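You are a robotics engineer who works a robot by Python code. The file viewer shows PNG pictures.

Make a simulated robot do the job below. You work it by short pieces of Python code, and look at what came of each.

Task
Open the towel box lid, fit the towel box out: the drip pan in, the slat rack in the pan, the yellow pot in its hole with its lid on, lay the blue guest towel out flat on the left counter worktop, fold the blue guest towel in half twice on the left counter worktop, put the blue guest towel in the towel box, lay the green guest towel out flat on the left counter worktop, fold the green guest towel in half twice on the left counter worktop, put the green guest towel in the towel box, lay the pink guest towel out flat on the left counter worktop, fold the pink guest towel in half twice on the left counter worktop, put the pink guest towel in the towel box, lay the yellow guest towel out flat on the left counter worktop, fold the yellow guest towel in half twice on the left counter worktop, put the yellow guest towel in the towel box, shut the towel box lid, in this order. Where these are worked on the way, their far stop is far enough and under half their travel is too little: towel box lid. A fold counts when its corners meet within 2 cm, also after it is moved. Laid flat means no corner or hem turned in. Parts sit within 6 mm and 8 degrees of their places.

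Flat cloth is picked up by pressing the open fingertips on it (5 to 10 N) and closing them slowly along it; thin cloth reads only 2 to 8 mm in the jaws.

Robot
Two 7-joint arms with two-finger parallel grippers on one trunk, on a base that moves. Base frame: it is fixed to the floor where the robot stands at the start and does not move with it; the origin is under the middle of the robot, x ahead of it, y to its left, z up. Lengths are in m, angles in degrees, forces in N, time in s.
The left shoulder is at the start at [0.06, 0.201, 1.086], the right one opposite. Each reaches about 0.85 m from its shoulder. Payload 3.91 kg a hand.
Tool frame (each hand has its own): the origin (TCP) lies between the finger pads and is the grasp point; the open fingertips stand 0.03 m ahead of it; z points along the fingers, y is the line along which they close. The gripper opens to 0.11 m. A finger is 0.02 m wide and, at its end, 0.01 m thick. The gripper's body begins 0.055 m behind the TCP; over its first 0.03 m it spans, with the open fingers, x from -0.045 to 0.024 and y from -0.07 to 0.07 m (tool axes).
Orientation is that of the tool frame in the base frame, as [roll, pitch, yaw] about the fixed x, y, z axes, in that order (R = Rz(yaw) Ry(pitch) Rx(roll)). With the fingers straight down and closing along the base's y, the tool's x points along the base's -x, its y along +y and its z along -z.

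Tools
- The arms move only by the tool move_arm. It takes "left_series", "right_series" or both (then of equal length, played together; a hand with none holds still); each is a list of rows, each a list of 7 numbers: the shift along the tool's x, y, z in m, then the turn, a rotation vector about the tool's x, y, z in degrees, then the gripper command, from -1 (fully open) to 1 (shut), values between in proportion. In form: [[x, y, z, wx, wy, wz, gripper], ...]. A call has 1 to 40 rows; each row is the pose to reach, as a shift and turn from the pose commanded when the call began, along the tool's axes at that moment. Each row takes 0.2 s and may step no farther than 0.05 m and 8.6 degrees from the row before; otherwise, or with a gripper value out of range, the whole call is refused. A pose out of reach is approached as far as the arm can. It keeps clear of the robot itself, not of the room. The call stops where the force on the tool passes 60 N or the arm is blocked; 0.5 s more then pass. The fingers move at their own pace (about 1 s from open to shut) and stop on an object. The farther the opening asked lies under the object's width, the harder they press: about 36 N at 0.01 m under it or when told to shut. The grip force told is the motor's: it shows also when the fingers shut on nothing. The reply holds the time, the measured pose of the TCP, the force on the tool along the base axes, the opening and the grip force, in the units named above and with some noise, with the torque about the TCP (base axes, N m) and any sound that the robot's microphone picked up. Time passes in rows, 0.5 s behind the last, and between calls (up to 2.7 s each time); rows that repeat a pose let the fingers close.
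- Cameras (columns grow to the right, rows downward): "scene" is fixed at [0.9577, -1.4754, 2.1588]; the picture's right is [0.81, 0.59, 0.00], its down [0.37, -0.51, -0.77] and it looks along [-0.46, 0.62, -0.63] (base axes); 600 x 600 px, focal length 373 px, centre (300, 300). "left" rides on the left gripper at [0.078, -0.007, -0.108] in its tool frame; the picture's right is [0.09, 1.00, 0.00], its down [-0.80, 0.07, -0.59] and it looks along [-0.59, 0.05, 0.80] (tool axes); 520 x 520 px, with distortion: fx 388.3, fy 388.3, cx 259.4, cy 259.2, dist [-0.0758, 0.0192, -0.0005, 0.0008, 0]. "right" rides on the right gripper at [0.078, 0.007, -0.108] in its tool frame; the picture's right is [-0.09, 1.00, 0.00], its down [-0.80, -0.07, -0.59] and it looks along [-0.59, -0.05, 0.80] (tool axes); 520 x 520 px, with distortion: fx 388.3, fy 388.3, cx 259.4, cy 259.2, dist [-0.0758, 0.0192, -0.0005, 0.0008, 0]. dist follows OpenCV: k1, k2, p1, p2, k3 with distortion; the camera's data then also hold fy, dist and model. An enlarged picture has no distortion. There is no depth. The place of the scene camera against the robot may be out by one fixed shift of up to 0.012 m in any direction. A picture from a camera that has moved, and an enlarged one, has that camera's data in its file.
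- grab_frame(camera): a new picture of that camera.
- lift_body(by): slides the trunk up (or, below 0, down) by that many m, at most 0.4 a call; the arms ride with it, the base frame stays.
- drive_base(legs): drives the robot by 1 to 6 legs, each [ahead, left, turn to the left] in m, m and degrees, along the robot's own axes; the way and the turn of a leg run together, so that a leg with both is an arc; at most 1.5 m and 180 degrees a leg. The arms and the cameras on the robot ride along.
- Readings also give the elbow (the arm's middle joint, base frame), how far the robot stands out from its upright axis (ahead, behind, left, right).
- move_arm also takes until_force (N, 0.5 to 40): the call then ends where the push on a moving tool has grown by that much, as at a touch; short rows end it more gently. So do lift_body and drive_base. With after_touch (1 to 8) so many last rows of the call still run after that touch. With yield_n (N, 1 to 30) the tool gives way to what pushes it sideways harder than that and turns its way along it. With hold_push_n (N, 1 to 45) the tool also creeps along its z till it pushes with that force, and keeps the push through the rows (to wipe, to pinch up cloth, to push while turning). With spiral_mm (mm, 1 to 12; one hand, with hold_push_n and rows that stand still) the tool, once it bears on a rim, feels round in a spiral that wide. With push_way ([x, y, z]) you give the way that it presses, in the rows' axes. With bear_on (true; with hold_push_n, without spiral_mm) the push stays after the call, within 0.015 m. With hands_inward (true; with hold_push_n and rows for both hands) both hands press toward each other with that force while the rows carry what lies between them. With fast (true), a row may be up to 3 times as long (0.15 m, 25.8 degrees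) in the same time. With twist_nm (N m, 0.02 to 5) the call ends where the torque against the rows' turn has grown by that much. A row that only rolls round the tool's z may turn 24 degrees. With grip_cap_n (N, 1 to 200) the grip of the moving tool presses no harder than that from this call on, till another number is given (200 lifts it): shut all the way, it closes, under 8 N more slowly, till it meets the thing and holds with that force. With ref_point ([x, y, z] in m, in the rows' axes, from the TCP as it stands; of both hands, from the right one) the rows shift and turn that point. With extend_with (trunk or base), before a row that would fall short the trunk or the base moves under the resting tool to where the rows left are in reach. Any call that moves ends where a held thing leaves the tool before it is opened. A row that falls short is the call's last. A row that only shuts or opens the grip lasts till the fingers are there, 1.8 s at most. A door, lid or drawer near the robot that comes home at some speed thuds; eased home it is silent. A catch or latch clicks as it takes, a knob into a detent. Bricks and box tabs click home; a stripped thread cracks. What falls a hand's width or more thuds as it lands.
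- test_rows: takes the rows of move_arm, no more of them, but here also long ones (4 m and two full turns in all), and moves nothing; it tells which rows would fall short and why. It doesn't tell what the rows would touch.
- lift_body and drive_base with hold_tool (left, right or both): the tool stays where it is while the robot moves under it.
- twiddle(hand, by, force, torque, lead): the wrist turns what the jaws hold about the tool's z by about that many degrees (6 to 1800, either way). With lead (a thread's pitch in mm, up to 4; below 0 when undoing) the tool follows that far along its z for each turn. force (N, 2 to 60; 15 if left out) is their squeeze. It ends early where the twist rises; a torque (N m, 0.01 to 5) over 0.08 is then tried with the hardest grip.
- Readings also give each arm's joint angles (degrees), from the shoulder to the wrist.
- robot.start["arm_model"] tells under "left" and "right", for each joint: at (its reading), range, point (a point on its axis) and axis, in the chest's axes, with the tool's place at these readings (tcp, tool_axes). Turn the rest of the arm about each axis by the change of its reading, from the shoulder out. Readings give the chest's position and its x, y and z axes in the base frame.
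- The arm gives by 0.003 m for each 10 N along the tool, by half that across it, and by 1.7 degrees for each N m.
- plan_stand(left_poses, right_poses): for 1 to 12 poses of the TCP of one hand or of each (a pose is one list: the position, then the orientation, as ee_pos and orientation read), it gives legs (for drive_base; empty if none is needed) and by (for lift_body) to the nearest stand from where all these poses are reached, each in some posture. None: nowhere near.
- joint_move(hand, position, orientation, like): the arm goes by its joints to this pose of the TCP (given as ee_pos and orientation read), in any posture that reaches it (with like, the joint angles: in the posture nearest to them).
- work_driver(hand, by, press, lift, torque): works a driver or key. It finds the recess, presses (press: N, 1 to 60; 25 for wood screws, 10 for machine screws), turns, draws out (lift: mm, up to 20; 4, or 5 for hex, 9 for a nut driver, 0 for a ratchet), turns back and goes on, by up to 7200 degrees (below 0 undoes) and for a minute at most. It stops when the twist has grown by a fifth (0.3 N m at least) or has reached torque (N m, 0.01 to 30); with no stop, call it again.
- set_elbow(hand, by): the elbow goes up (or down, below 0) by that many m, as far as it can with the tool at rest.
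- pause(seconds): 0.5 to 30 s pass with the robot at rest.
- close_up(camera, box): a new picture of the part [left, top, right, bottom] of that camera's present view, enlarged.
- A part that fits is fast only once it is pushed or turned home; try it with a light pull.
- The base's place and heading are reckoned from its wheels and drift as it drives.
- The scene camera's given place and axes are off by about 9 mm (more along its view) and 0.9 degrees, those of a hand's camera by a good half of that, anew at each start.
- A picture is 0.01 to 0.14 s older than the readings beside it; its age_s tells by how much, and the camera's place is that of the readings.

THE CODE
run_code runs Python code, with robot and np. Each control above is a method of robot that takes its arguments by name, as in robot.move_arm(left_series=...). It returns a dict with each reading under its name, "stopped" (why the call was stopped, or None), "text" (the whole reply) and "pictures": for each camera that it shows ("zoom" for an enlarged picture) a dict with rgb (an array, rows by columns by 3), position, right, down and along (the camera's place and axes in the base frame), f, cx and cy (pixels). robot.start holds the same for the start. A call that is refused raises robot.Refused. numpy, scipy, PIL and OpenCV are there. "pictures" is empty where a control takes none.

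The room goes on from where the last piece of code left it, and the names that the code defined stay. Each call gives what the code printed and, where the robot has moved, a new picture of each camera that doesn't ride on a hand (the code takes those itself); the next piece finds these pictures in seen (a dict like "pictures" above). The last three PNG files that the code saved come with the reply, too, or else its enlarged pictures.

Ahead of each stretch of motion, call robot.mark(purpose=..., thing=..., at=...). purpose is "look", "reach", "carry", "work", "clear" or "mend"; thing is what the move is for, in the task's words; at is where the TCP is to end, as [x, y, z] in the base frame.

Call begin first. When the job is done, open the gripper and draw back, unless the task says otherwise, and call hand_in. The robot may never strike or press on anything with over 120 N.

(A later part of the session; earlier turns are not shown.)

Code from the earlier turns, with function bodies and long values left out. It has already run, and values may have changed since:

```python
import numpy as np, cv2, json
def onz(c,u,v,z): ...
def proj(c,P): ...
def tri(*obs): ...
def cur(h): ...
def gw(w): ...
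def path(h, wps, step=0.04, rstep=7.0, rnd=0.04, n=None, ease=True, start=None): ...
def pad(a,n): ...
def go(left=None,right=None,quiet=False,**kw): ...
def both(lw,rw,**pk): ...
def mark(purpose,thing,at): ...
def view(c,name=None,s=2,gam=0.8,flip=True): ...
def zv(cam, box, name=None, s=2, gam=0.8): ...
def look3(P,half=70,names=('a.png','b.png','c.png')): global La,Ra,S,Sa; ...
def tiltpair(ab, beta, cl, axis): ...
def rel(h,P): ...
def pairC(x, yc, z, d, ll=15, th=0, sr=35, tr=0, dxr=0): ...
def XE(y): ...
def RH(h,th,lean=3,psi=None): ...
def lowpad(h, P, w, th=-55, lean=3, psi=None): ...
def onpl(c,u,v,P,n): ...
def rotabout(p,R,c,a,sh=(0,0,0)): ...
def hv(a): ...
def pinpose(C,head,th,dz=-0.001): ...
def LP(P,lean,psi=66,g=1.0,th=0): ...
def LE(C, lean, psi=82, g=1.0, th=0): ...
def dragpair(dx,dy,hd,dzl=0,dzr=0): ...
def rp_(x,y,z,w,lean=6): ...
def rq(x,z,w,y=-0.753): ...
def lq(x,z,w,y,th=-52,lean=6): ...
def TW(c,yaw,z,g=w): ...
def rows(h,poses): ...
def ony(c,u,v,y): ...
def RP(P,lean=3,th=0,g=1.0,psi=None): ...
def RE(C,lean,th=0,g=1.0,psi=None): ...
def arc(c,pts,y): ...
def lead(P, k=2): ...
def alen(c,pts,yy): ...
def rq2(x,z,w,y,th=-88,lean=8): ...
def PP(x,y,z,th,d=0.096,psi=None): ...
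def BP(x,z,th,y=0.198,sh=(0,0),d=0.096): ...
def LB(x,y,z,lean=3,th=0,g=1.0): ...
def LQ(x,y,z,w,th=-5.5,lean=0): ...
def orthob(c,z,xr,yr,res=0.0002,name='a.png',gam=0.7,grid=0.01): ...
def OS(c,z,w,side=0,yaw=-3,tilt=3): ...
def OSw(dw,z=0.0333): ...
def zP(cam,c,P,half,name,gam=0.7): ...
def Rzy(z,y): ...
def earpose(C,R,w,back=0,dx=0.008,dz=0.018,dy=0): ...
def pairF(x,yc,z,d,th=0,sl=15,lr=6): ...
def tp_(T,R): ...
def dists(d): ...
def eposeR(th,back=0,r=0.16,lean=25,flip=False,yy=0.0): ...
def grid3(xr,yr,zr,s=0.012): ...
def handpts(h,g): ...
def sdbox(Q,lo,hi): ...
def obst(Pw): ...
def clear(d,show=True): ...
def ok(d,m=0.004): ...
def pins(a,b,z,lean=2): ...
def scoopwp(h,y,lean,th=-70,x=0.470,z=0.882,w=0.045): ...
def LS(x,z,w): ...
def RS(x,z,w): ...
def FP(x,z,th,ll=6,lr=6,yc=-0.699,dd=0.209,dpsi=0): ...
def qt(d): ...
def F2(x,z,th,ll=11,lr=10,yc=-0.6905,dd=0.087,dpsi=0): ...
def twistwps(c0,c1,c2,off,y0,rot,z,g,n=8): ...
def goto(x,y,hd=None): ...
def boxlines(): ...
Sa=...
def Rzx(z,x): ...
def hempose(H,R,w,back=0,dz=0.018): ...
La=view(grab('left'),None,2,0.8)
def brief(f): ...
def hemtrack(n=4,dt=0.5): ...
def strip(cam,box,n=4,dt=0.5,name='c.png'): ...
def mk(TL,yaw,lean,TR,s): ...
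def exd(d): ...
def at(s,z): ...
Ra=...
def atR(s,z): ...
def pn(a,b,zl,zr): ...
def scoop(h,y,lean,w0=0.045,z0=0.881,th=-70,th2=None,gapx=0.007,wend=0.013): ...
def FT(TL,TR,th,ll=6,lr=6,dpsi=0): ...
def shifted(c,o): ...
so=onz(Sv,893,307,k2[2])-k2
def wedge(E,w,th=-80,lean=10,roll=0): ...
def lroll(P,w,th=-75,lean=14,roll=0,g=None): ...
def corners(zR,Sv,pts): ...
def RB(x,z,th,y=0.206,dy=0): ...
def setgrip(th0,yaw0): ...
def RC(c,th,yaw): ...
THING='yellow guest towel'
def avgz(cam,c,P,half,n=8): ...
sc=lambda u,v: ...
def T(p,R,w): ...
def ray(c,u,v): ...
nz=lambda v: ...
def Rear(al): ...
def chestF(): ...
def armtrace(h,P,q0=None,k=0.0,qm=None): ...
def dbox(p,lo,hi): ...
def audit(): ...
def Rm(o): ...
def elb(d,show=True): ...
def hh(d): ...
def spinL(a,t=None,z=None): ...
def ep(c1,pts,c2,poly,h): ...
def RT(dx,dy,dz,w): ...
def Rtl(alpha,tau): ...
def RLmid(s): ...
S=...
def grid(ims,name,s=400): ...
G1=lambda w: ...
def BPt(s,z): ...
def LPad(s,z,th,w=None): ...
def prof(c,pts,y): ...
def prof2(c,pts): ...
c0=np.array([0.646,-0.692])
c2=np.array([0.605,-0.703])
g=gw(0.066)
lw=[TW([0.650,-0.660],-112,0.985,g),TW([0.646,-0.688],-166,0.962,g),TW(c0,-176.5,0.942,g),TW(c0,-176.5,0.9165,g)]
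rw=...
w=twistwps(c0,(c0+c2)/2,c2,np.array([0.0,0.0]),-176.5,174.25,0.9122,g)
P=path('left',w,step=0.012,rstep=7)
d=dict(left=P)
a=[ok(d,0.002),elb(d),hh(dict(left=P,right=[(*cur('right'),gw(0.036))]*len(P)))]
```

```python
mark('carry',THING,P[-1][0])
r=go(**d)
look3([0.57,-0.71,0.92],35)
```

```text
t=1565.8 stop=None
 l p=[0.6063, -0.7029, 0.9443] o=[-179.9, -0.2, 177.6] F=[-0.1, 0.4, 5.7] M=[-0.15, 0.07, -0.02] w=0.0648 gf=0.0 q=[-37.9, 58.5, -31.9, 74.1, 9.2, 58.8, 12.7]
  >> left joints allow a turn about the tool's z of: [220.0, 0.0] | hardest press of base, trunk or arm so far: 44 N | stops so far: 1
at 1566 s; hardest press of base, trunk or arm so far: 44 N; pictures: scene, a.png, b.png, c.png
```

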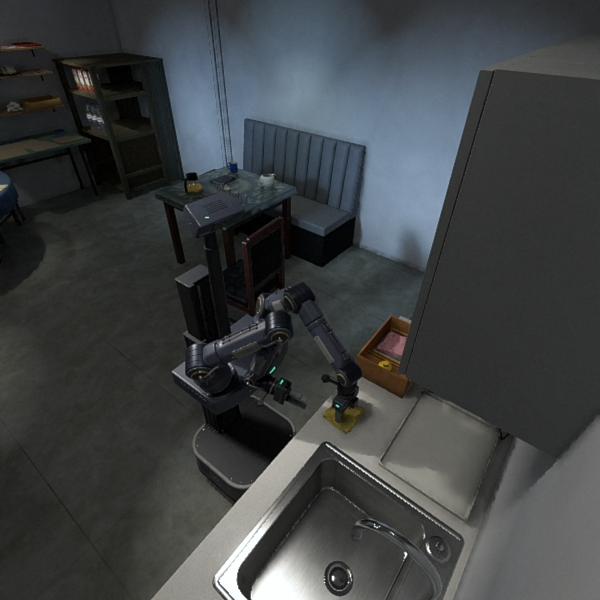

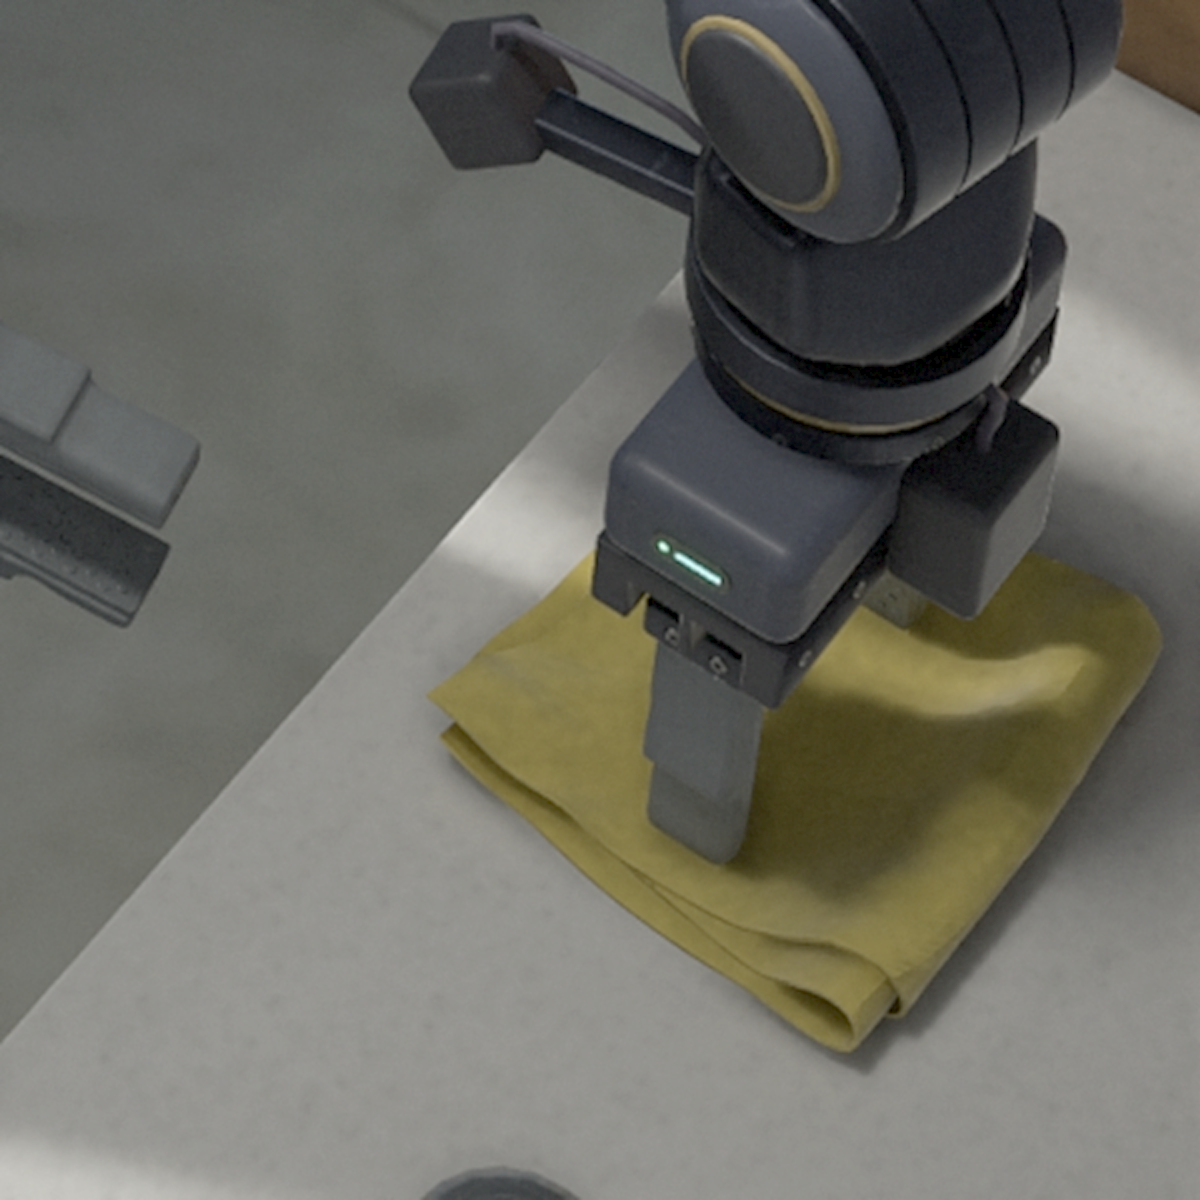

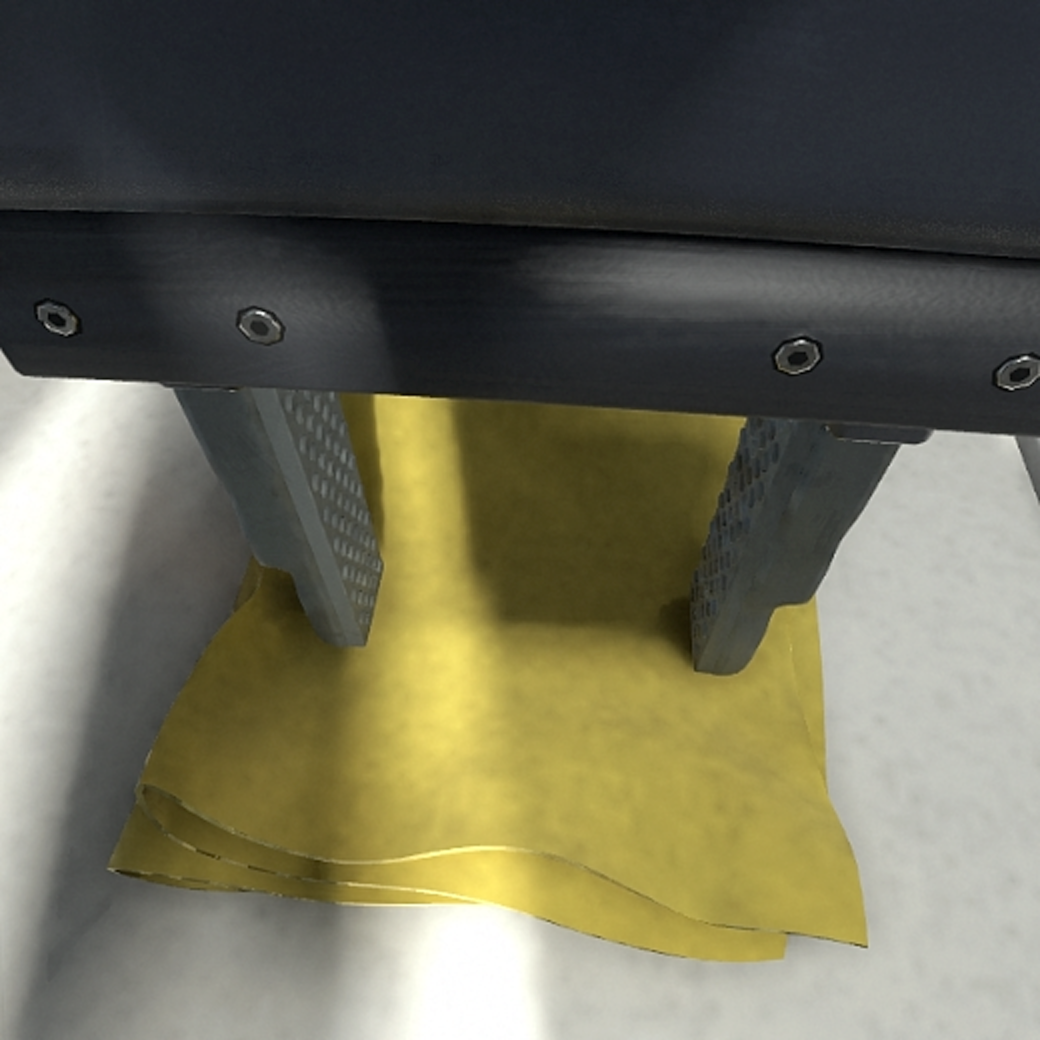

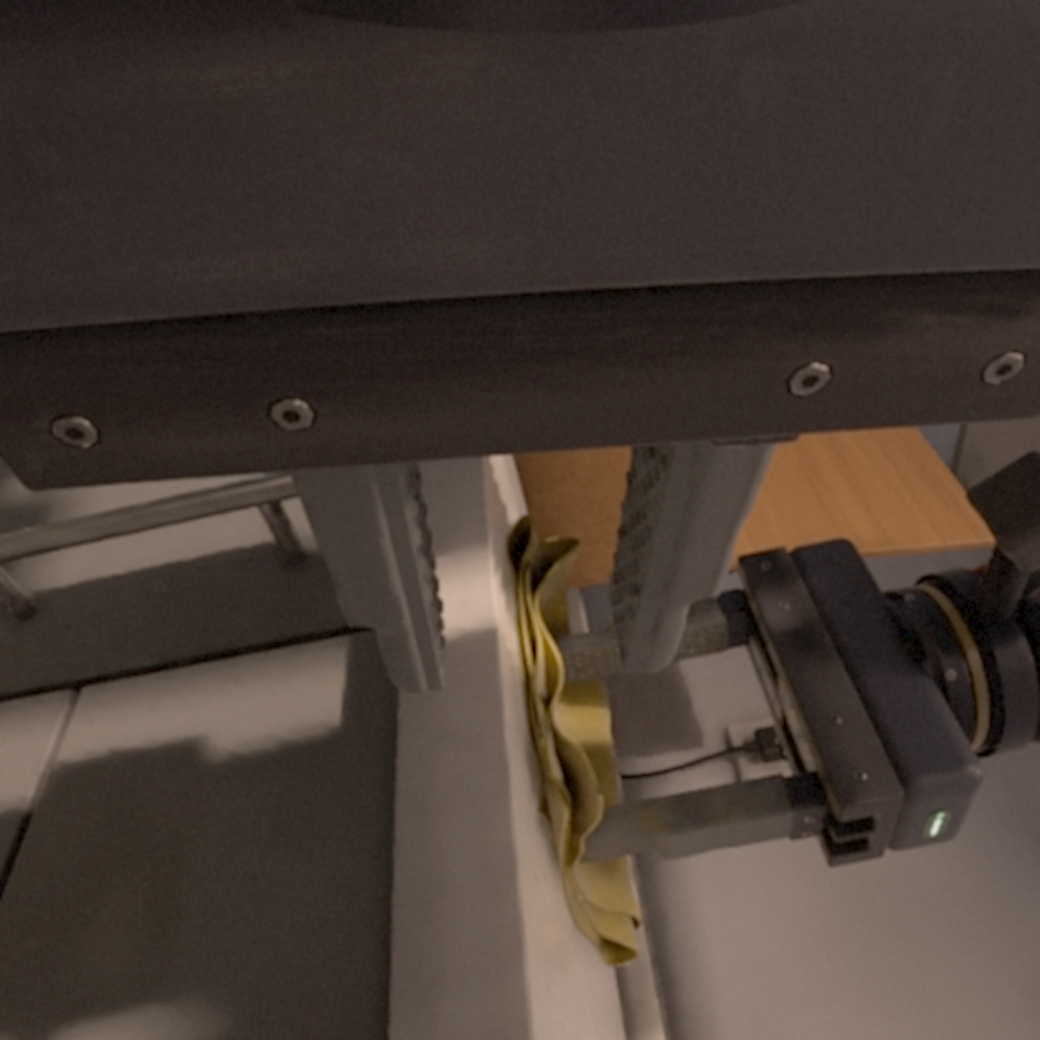

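```python
zR=zv('right',[490,700,650,860],'a.png',2,0.6)
z=avgz('scene',S,[0.555,-0.757,0.92],7); Sv=view(z,'b.png',2,0.7,flip=False)
zR2=zv('right',[450,500,690,740],'c.png',2,0.6)
Ss=shifted(Sa,so)
print('FL',tri((La,867,947),(Ss,427,696)))
print('Flow',tri((La,108,869),(Ra,527,517)),'Fup',tri((La,140,790),(Ra,578,541)))
```

```text
FL (array([ 0.5454, -0.7561,  0.9249]), [0.0001, 0.0001])
Flow (array([ 0.5514, -0.6338,  0.9196]), [0.001, 0.001]) Fup (array([ 0.56  , -0.6437,  0.9369]), [0.0011, 0.0011])
at 1566 s; hardest press of base, trunk or arm so far: 44 N; pictures: a.png, b.png, c.png
```

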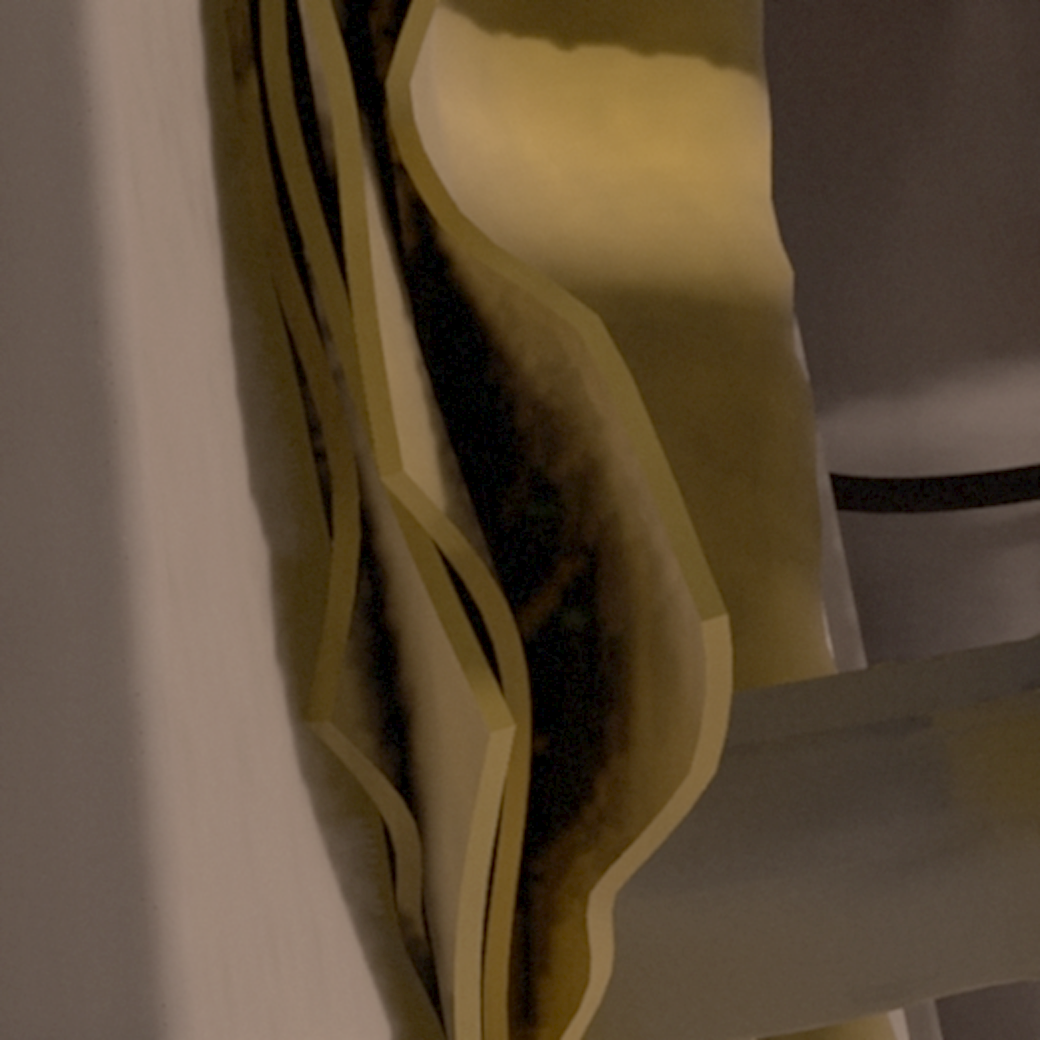

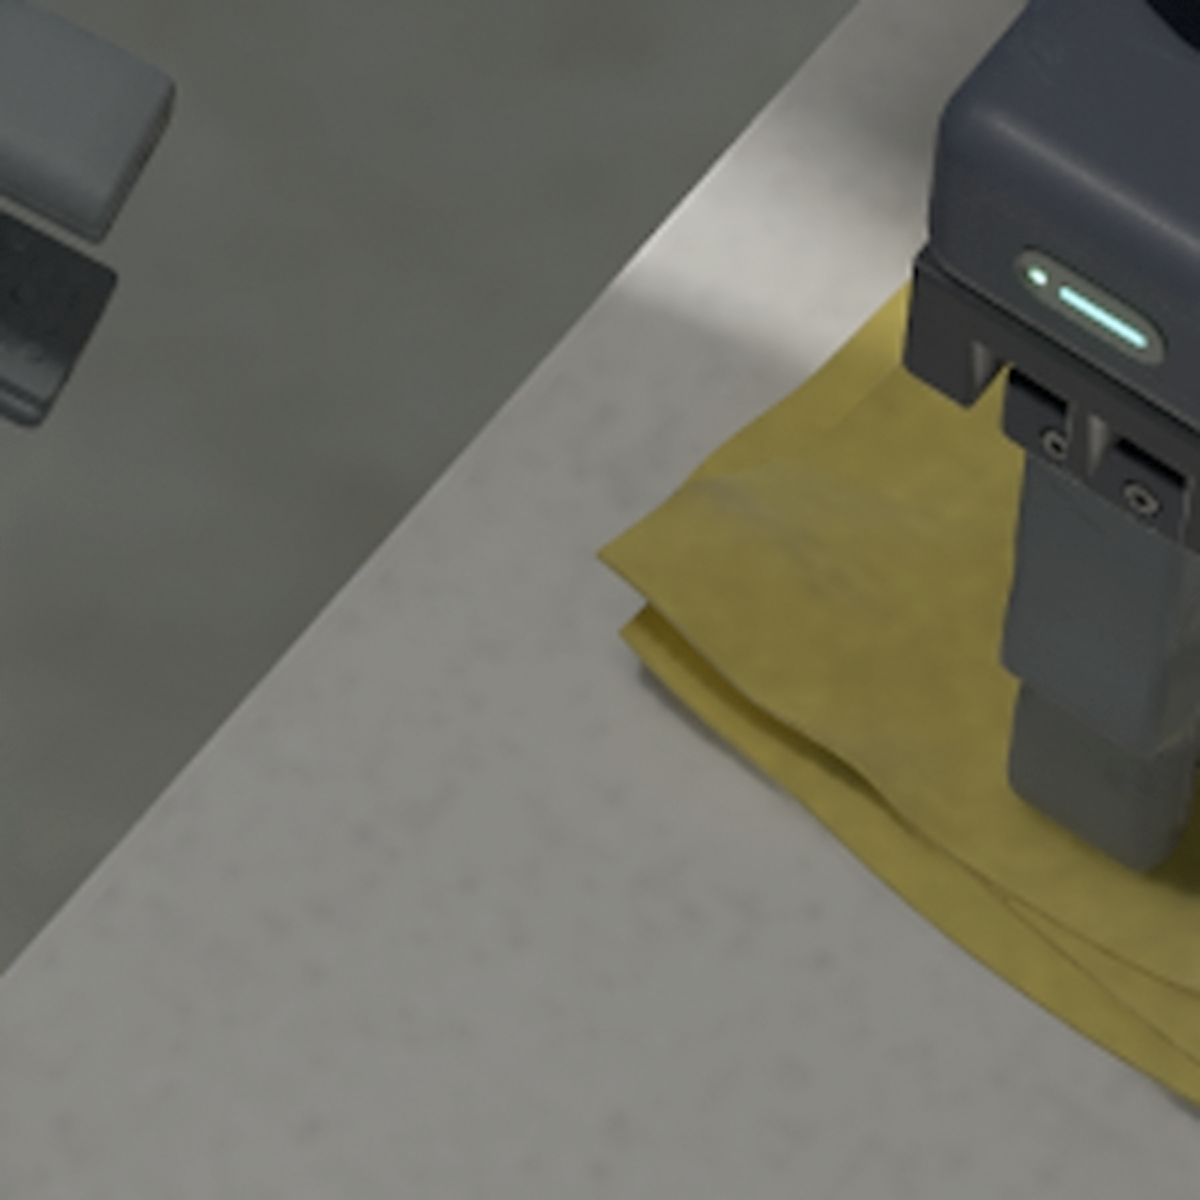

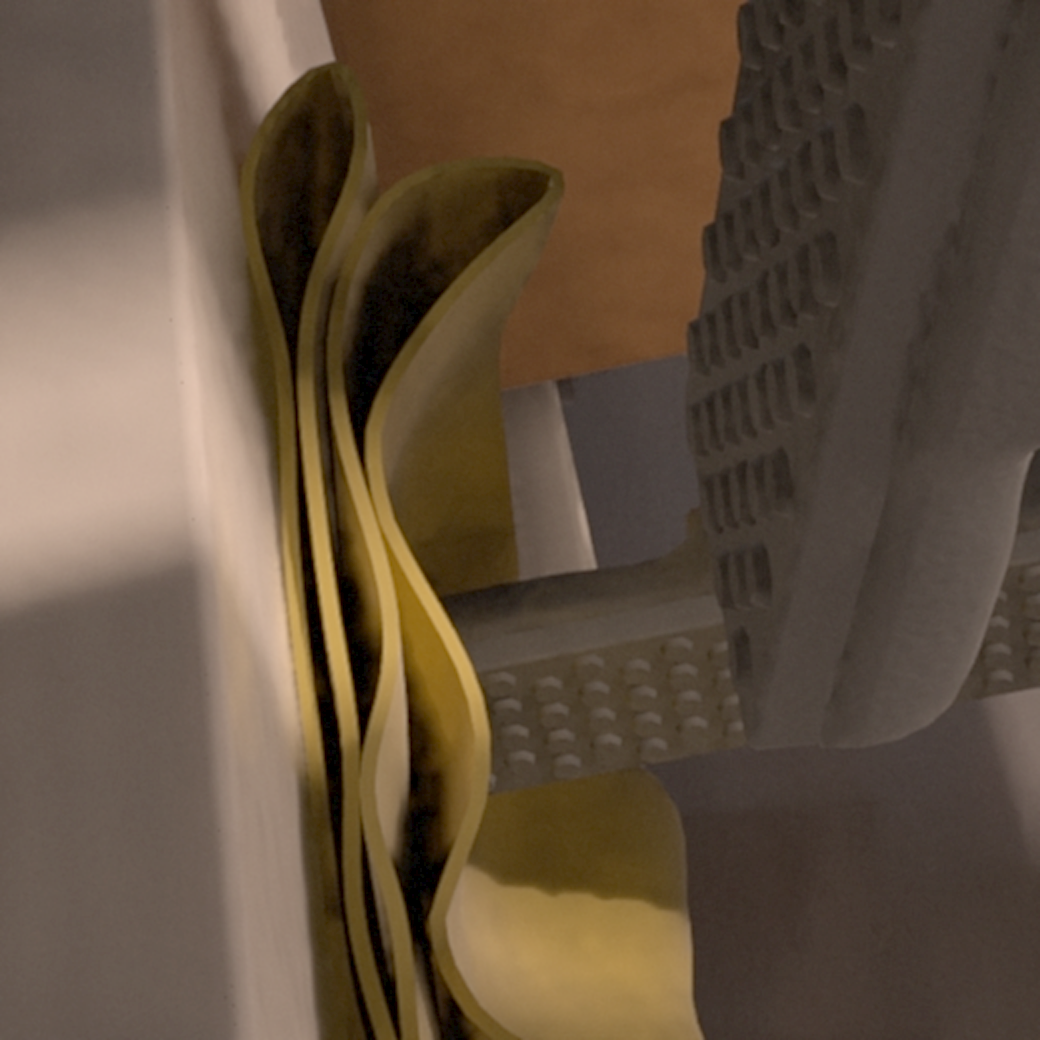

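```python
FLp=tri((La,867,947),(zR,717,620)); print('FL',FLp); FLp=FLp[0]
NLp=tri((La,784,958),(zR,392,478)); print('NL',NLp); NLp=NLp[0]
off=np.array([597,554])-np.array(proj(Sv,FLp)); print(off)
NRp=tri((zR,502,730),(Sv,618-off[0],632-off[1])); print('NR',NRp); NRp=NRp[0]
for z in (0.907,0.908,0.909,0.91): print('FR',onz(zR,317,722,z).round(4))
from itertools import combinations
for z in (0.908,0.9095):
    C=dict(FR=onz(zR,317,722,z),NR=NRp,NL=NLp,FL=FLp)
    print({a+'-'+b:(round(1000*np.linalg.norm(C[a]-C[b]),1),round(1000*np.linalg.norm((C[a]-C[b])[:2]),1)) for a,b in combinations(C,2)})
```

```text
FL (array([ 0.5443, -0.7529,  0.9294]), [0.0014, 0.0014])
NL (array([ 0.5439, -0.7442,  0.9164]), [0.0015, 0.0015])
[46.1494 75.5134]
NR (array([ 0.5482, -0.7533,  0.9184]), [0.0005, 0.0005])
FR [ 0.5778 -0.7373  0.907 ]
FR [ 0.5698 -0.741   0.908 ]
FR [ 0.5618 -0.7447  0.909 ]
FR [ 0.5538 -0.7484  0.91  ]
{'FR-NR': (np.float64(26.9), np.float64(24.8)), 'FR-NL': (np.float64(27.4), np.float64(26.1)), 'FR-FL': (np.float64(35.3), np.float64(28.1)), 'NR-NL': (np.float64(10.2), np.float64(10.0)), 'NR-FL': (np.float64(11.7), np.float64(4.0)), 'NL-FL': (np.float64(15.6), np.float64(8.7))}
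{'FR-NR': (np.float64(14.7), np.float64(11.7)), 'FR-NL': (np.float64(15.6), np.float64(14.1)), 'FR-FL': (np.float64(24.9), np.float64(14.9)), 'NR-NL': (np.float64(10.2), np.float64(10.0)), 'NR-FL': (np.float64(11.7), np.float64(4.0)), 'NL-FL': (np.float64(15.6), np.float64(8.7))}
at 1566 s; hardest press of base, trunk or arm so far: 44 N; pictures: none, as the robot has not moved
```

```python
yr=-0.7375
lw=[TW([0.552,-0.7025],0.75,0.9122,g)]
rw=[rq2(0.495,0.893,0.054,-0.742,-79,11),rq2(0.513,0.8895,0.056,yr,-78,11)]
Lp=path('left',lw,step=0.008,n=9); Rp=path('right',rw,step=0.01,n=6)
d=dict(left=Lp,right=pad(Rp,len(Lp)))
a=[ok(d,0.002),elb(d),hh(d)]; print(a,len(Lp))
print([(np.round(p+0.03*R[:,2],4).tolist(),round(g_,2)) for p,R,g_ in d['right']],XE(yr))
print([(np.round(p+0.03*R[:,2],4).tolist(),round(g_,2)) for p,R,g_ in d['left']])
```

```text
clearance mm: l fingers-counter 5 (row 0), r fingers-counter 6 (row 5), lr hand-hand 13 (row 8)
every row is in reach
left arm clear 185 mm (counter, row 0) q end [-38.  51. -24.  87.  -1.  52.  24.] elbow [array([ 0.32, -0.63,  1.34]), array([ 0.33, -0.6 ,  1.34])]
right arm clear 181 mm (counter, row 8) q end [-51.  71. -18. 132.  30. -84. -81.] elbow [array([ 0.35, -0.77,  1.27]), array([ 0.32, -0.73,  1.27])]
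hands apart 17 mm (row 8)
[True, np.True_, np.True_] 9
[([0.4789, -0.7484, 0.9216], 0.28), ([0.4886, -0.7456, 0.9207], 0.16), ([0.4975, -0.7431, 0.9197], 0.04), ([0.508, -0.7403, 0.9184], 0.0), ([0.5154, -0.7385, 0.9174], -0.01), ([0.5188, -0.7377, 0.9169], -0.02), ([0.5188, -0.7377, 0.9169], -0.02), ([0.5188, -0.7377, 0.9169], -0.02), ([0.5188, -0.7377, 0.9169], -0.02)] 0.521245
[([0.6009, -0.703, 0.9122], -0.2), ([0.594, -0.7029, 0.9122], -0.2), ([0.5871, -0.7028, 0.9122], -0.2), ([0.5802, -0.7028, 0.9122], -0.2), ([0.5733, -0.7027, 0.9122], -0.2), ([0.5665, -0.7026, 0.9122], -0.2), ([0.5596, -0.7026, 0.9122], -0.2), ([0.5544, -0.7025, 0.9122], -0.2), ([0.552, -0.7025, 0.9122], -0.2)]
at 1566 s; hardest press of base, trunk or arm so far: 44 N; pictures: scene
```

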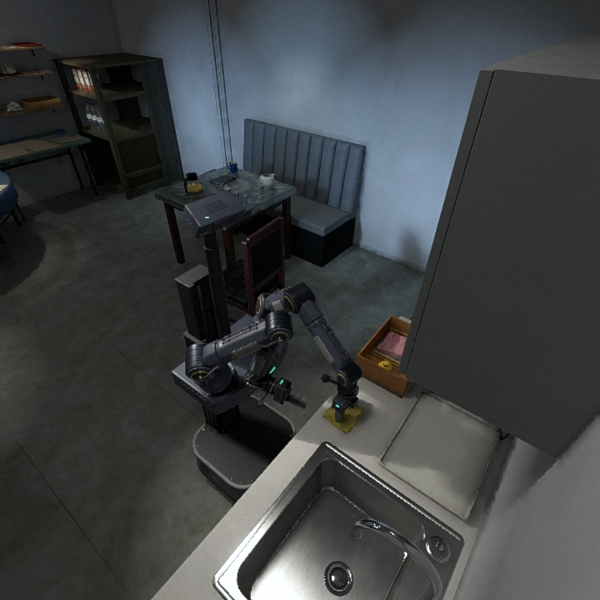

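```python
mark('carry',THING,Lp[-1][0])
r=go(**d)
look3([0.53,-0.72,0.92],30)
zR=zv('right',[400,460,700,760],'d.png',2,0.6)
```

```text
t=1568.0 stop=None
 l p=[0.5539, -0.7024, 0.9443] o=[-179.9, 0.4, -179.2] F=[1.5, -0.7, 5.9] M=[-0.13, 0.0, 0.02] w=0.0648 gf=0.0 q=[-44.0, 52.9, -33.3, 87.8, 9.1, 51.7, 17.4]
 r p=[0.4895, -0.7423, 0.9238] o=[-101.8, 2.1, -81.3] F=[1.1, 0.5, -0.8] M=[0.0, -0.04, -0.05] w=0.0547 gf=0.1 q=[-43.0, 69.1, -10.9, 132.7, 27.9, -88.8, -88.6]
  >> left joints allow a turn about the tool's z of: [230.0, -20.0] | right joints allow a turn about the tool's z of: [360.0, -10.0] | hardest press of base, trunk or arm so far: 44 N | stops so far: 1
at 1568 s; hardest press of base, trunk or arm so far: 44 N; pictures: scene, b.png, c.png, d.png
```

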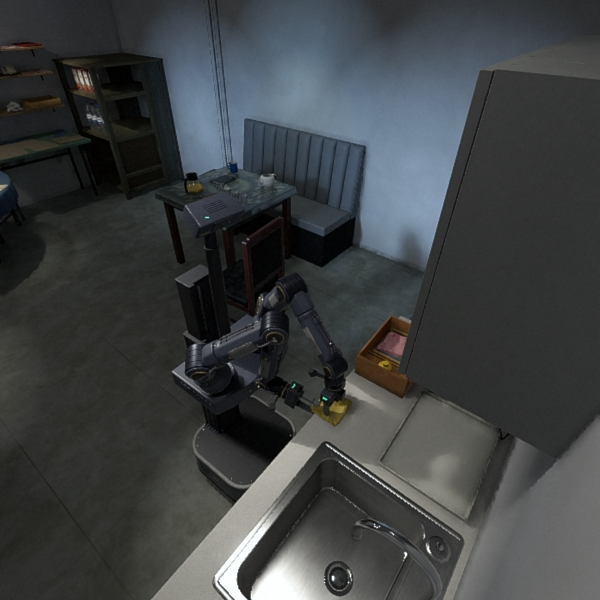

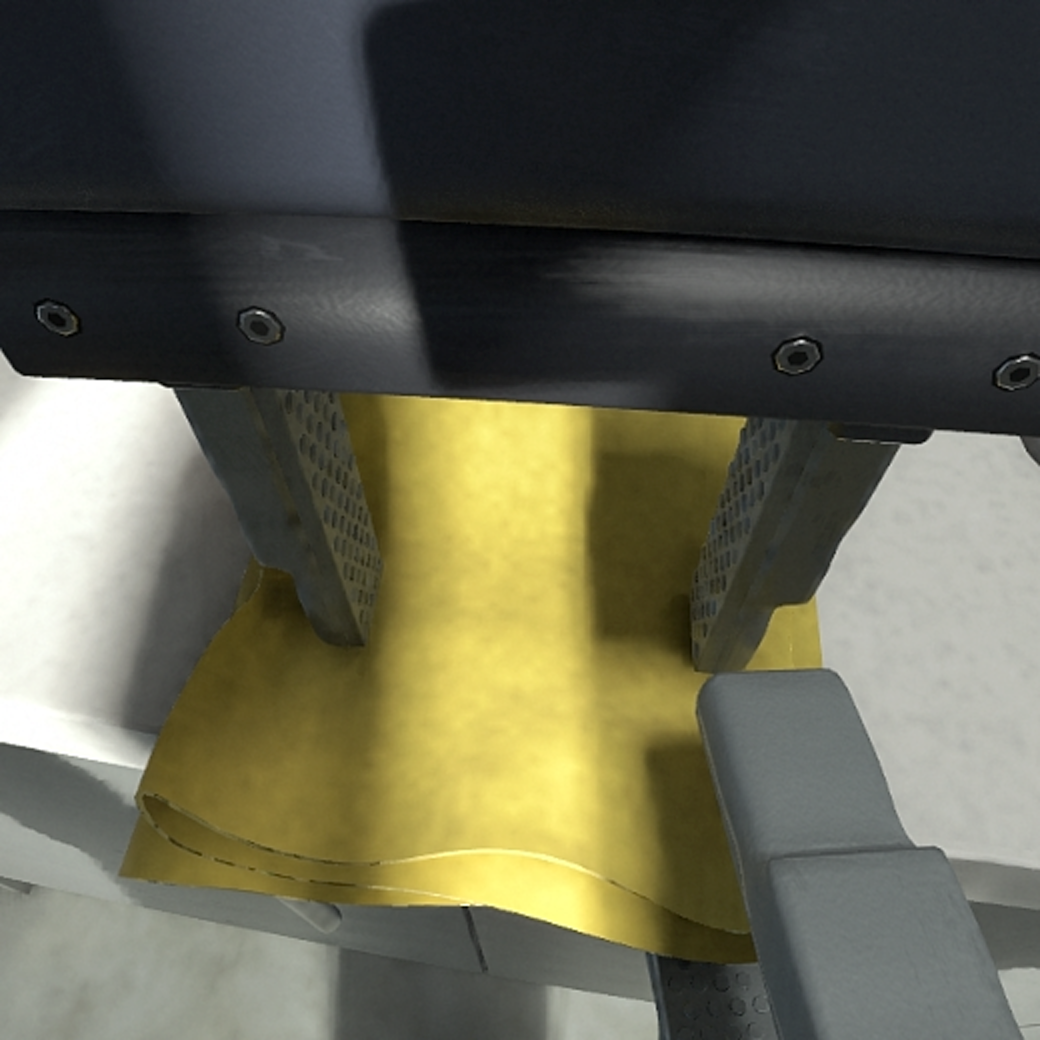

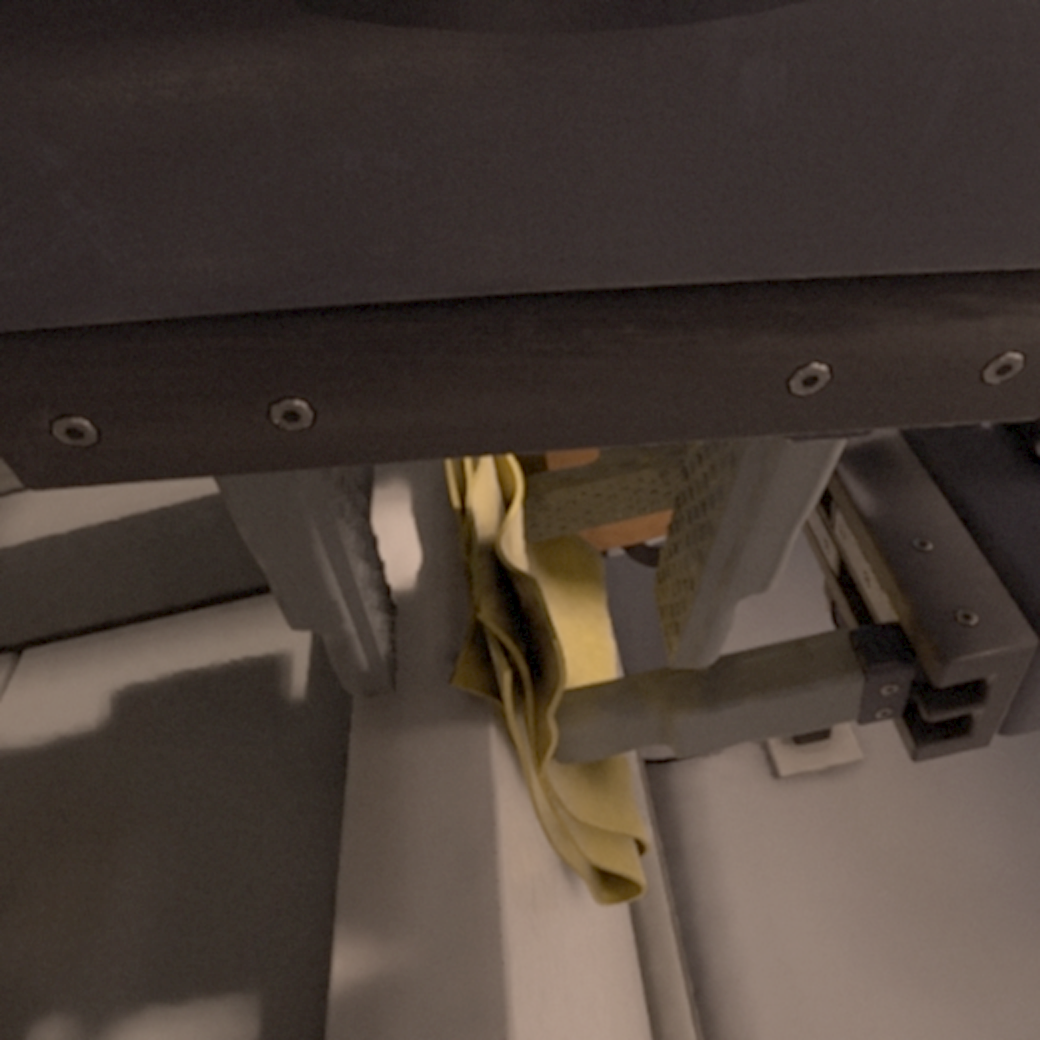

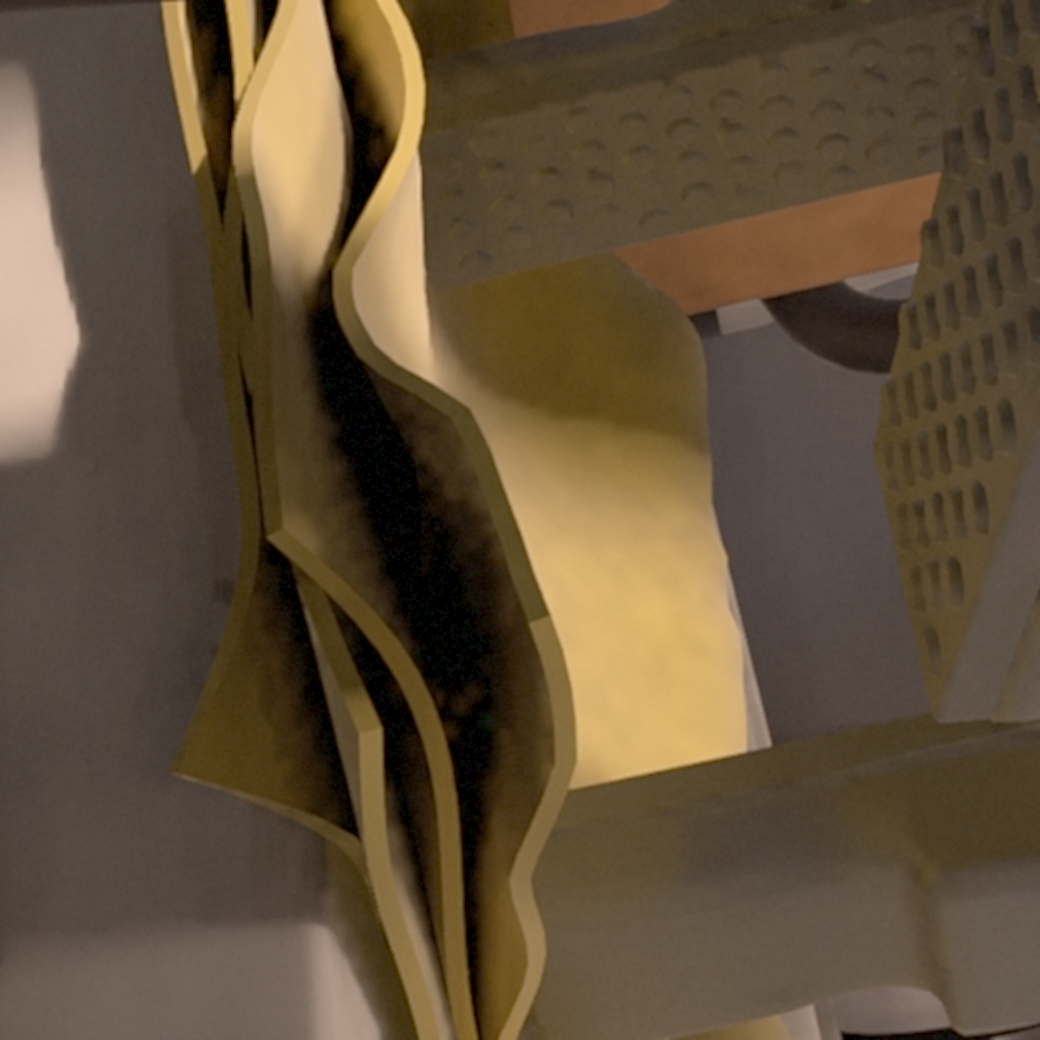

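```python
for x in (0.498,0.502,0.506):
    print('FR',onpl(zR,174,773,np.array([x,0,0]),np.array([1.0,0,0])).round(4) if True else '')
rw=[rq2(0.514,0.899,0.046,-0.7395,-78,11),rq2(0.5135,0.9065,0.030,-0.7415,-78,11),rq2(0.5125,0.9095,0.016,-0.7415,-77,10)]
P=lead(path('right',rw,step=0.005),1)
d=dict(right=P)
a=[ok(d,0.002),elb(d),hh(dict(right=P,left=[(*cur('left'),g)]*len(P)))]; print(a,len(P))
print([(np.round(p+0.03*R[:,2],4).tolist(),round(g_,2)) for p,R,g_ in P])
```

```text
FR [ 0.498  -0.7575  0.9061]
FR [ 0.502  -0.7547  0.9049]
FR [ 0.506  -0.7519  0.9038]
clearance mm: r fingers-counter 4 (row 0)
every row is in reach
right arm clear 181 mm (counter, row 0) q end [-47.  69. -14. 133.  30. -86. -85.] elbow [array([ 0.34, -0.77,  1.28]), array([ 0.33, -0.75,  1.28])]
hands apart 17 mm (row 0)
[True, np.True_, np.True_] 4
[([0.5188, -0.7388, 0.9193], 0.37), ([0.5172, -0.741, 0.9212], 0.61), ([0.5152, -0.7416, 0.9188], 0.71), ([0.5143, -0.7416, 0.9173], 0.71)]
at 1568 s; hardest press of base, trunk or arm so far: 44 N; pictures: scene
```

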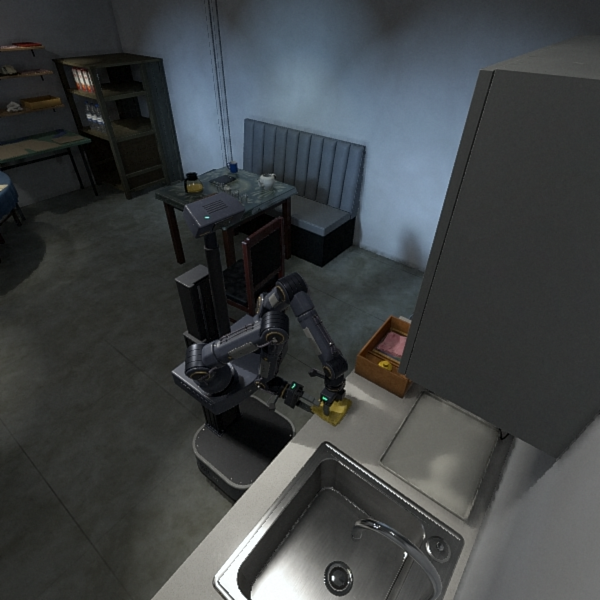

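```python
rw=[rq2(0.514,0.899,0.046,-0.740,-78,11),rq2(0.5135,0.9065,0.032,-0.7425,-78,11),rq2(0.5125,0.9092,0.018,-0.7428,-77,10)]
P=lead(path('right',rw,step=0.005,n=6),1)
d=dict(right=P)
print(ok(d,0.002))
mark('reach',THING,P[-1][0])
r=go(**d)
look3([0.53,-0.72,0.92],25)
zR=zv('right',[400,460,700,760],'d.png',2,0.6)
```

```text
clearance mm: r fingers-counter 4 (row 2)
every row is in reach
True
t=1569.5 stop=None
 r p=[0.4851, -0.7472, 0.9247] o=[-102.6, 2.0, -82.6] F=[0.9, 0.4, -0.8] M=[0.0, -0.03, -0.06] w=0.0184 gf=0.0 q=[-43.2, 68.4, -10.4, 133.7, 29.6, -88.3, -88.7]
  >> right joints allow a turn about the tool's z of: [360.0, -10.0] | hardest press of base, trunk or arm so far: 44 N | stops so far: 1
at 1570 s; hardest press of base, trunk or arm so far: 44 N; pictures: scene, b.png, c.png, d.png
```

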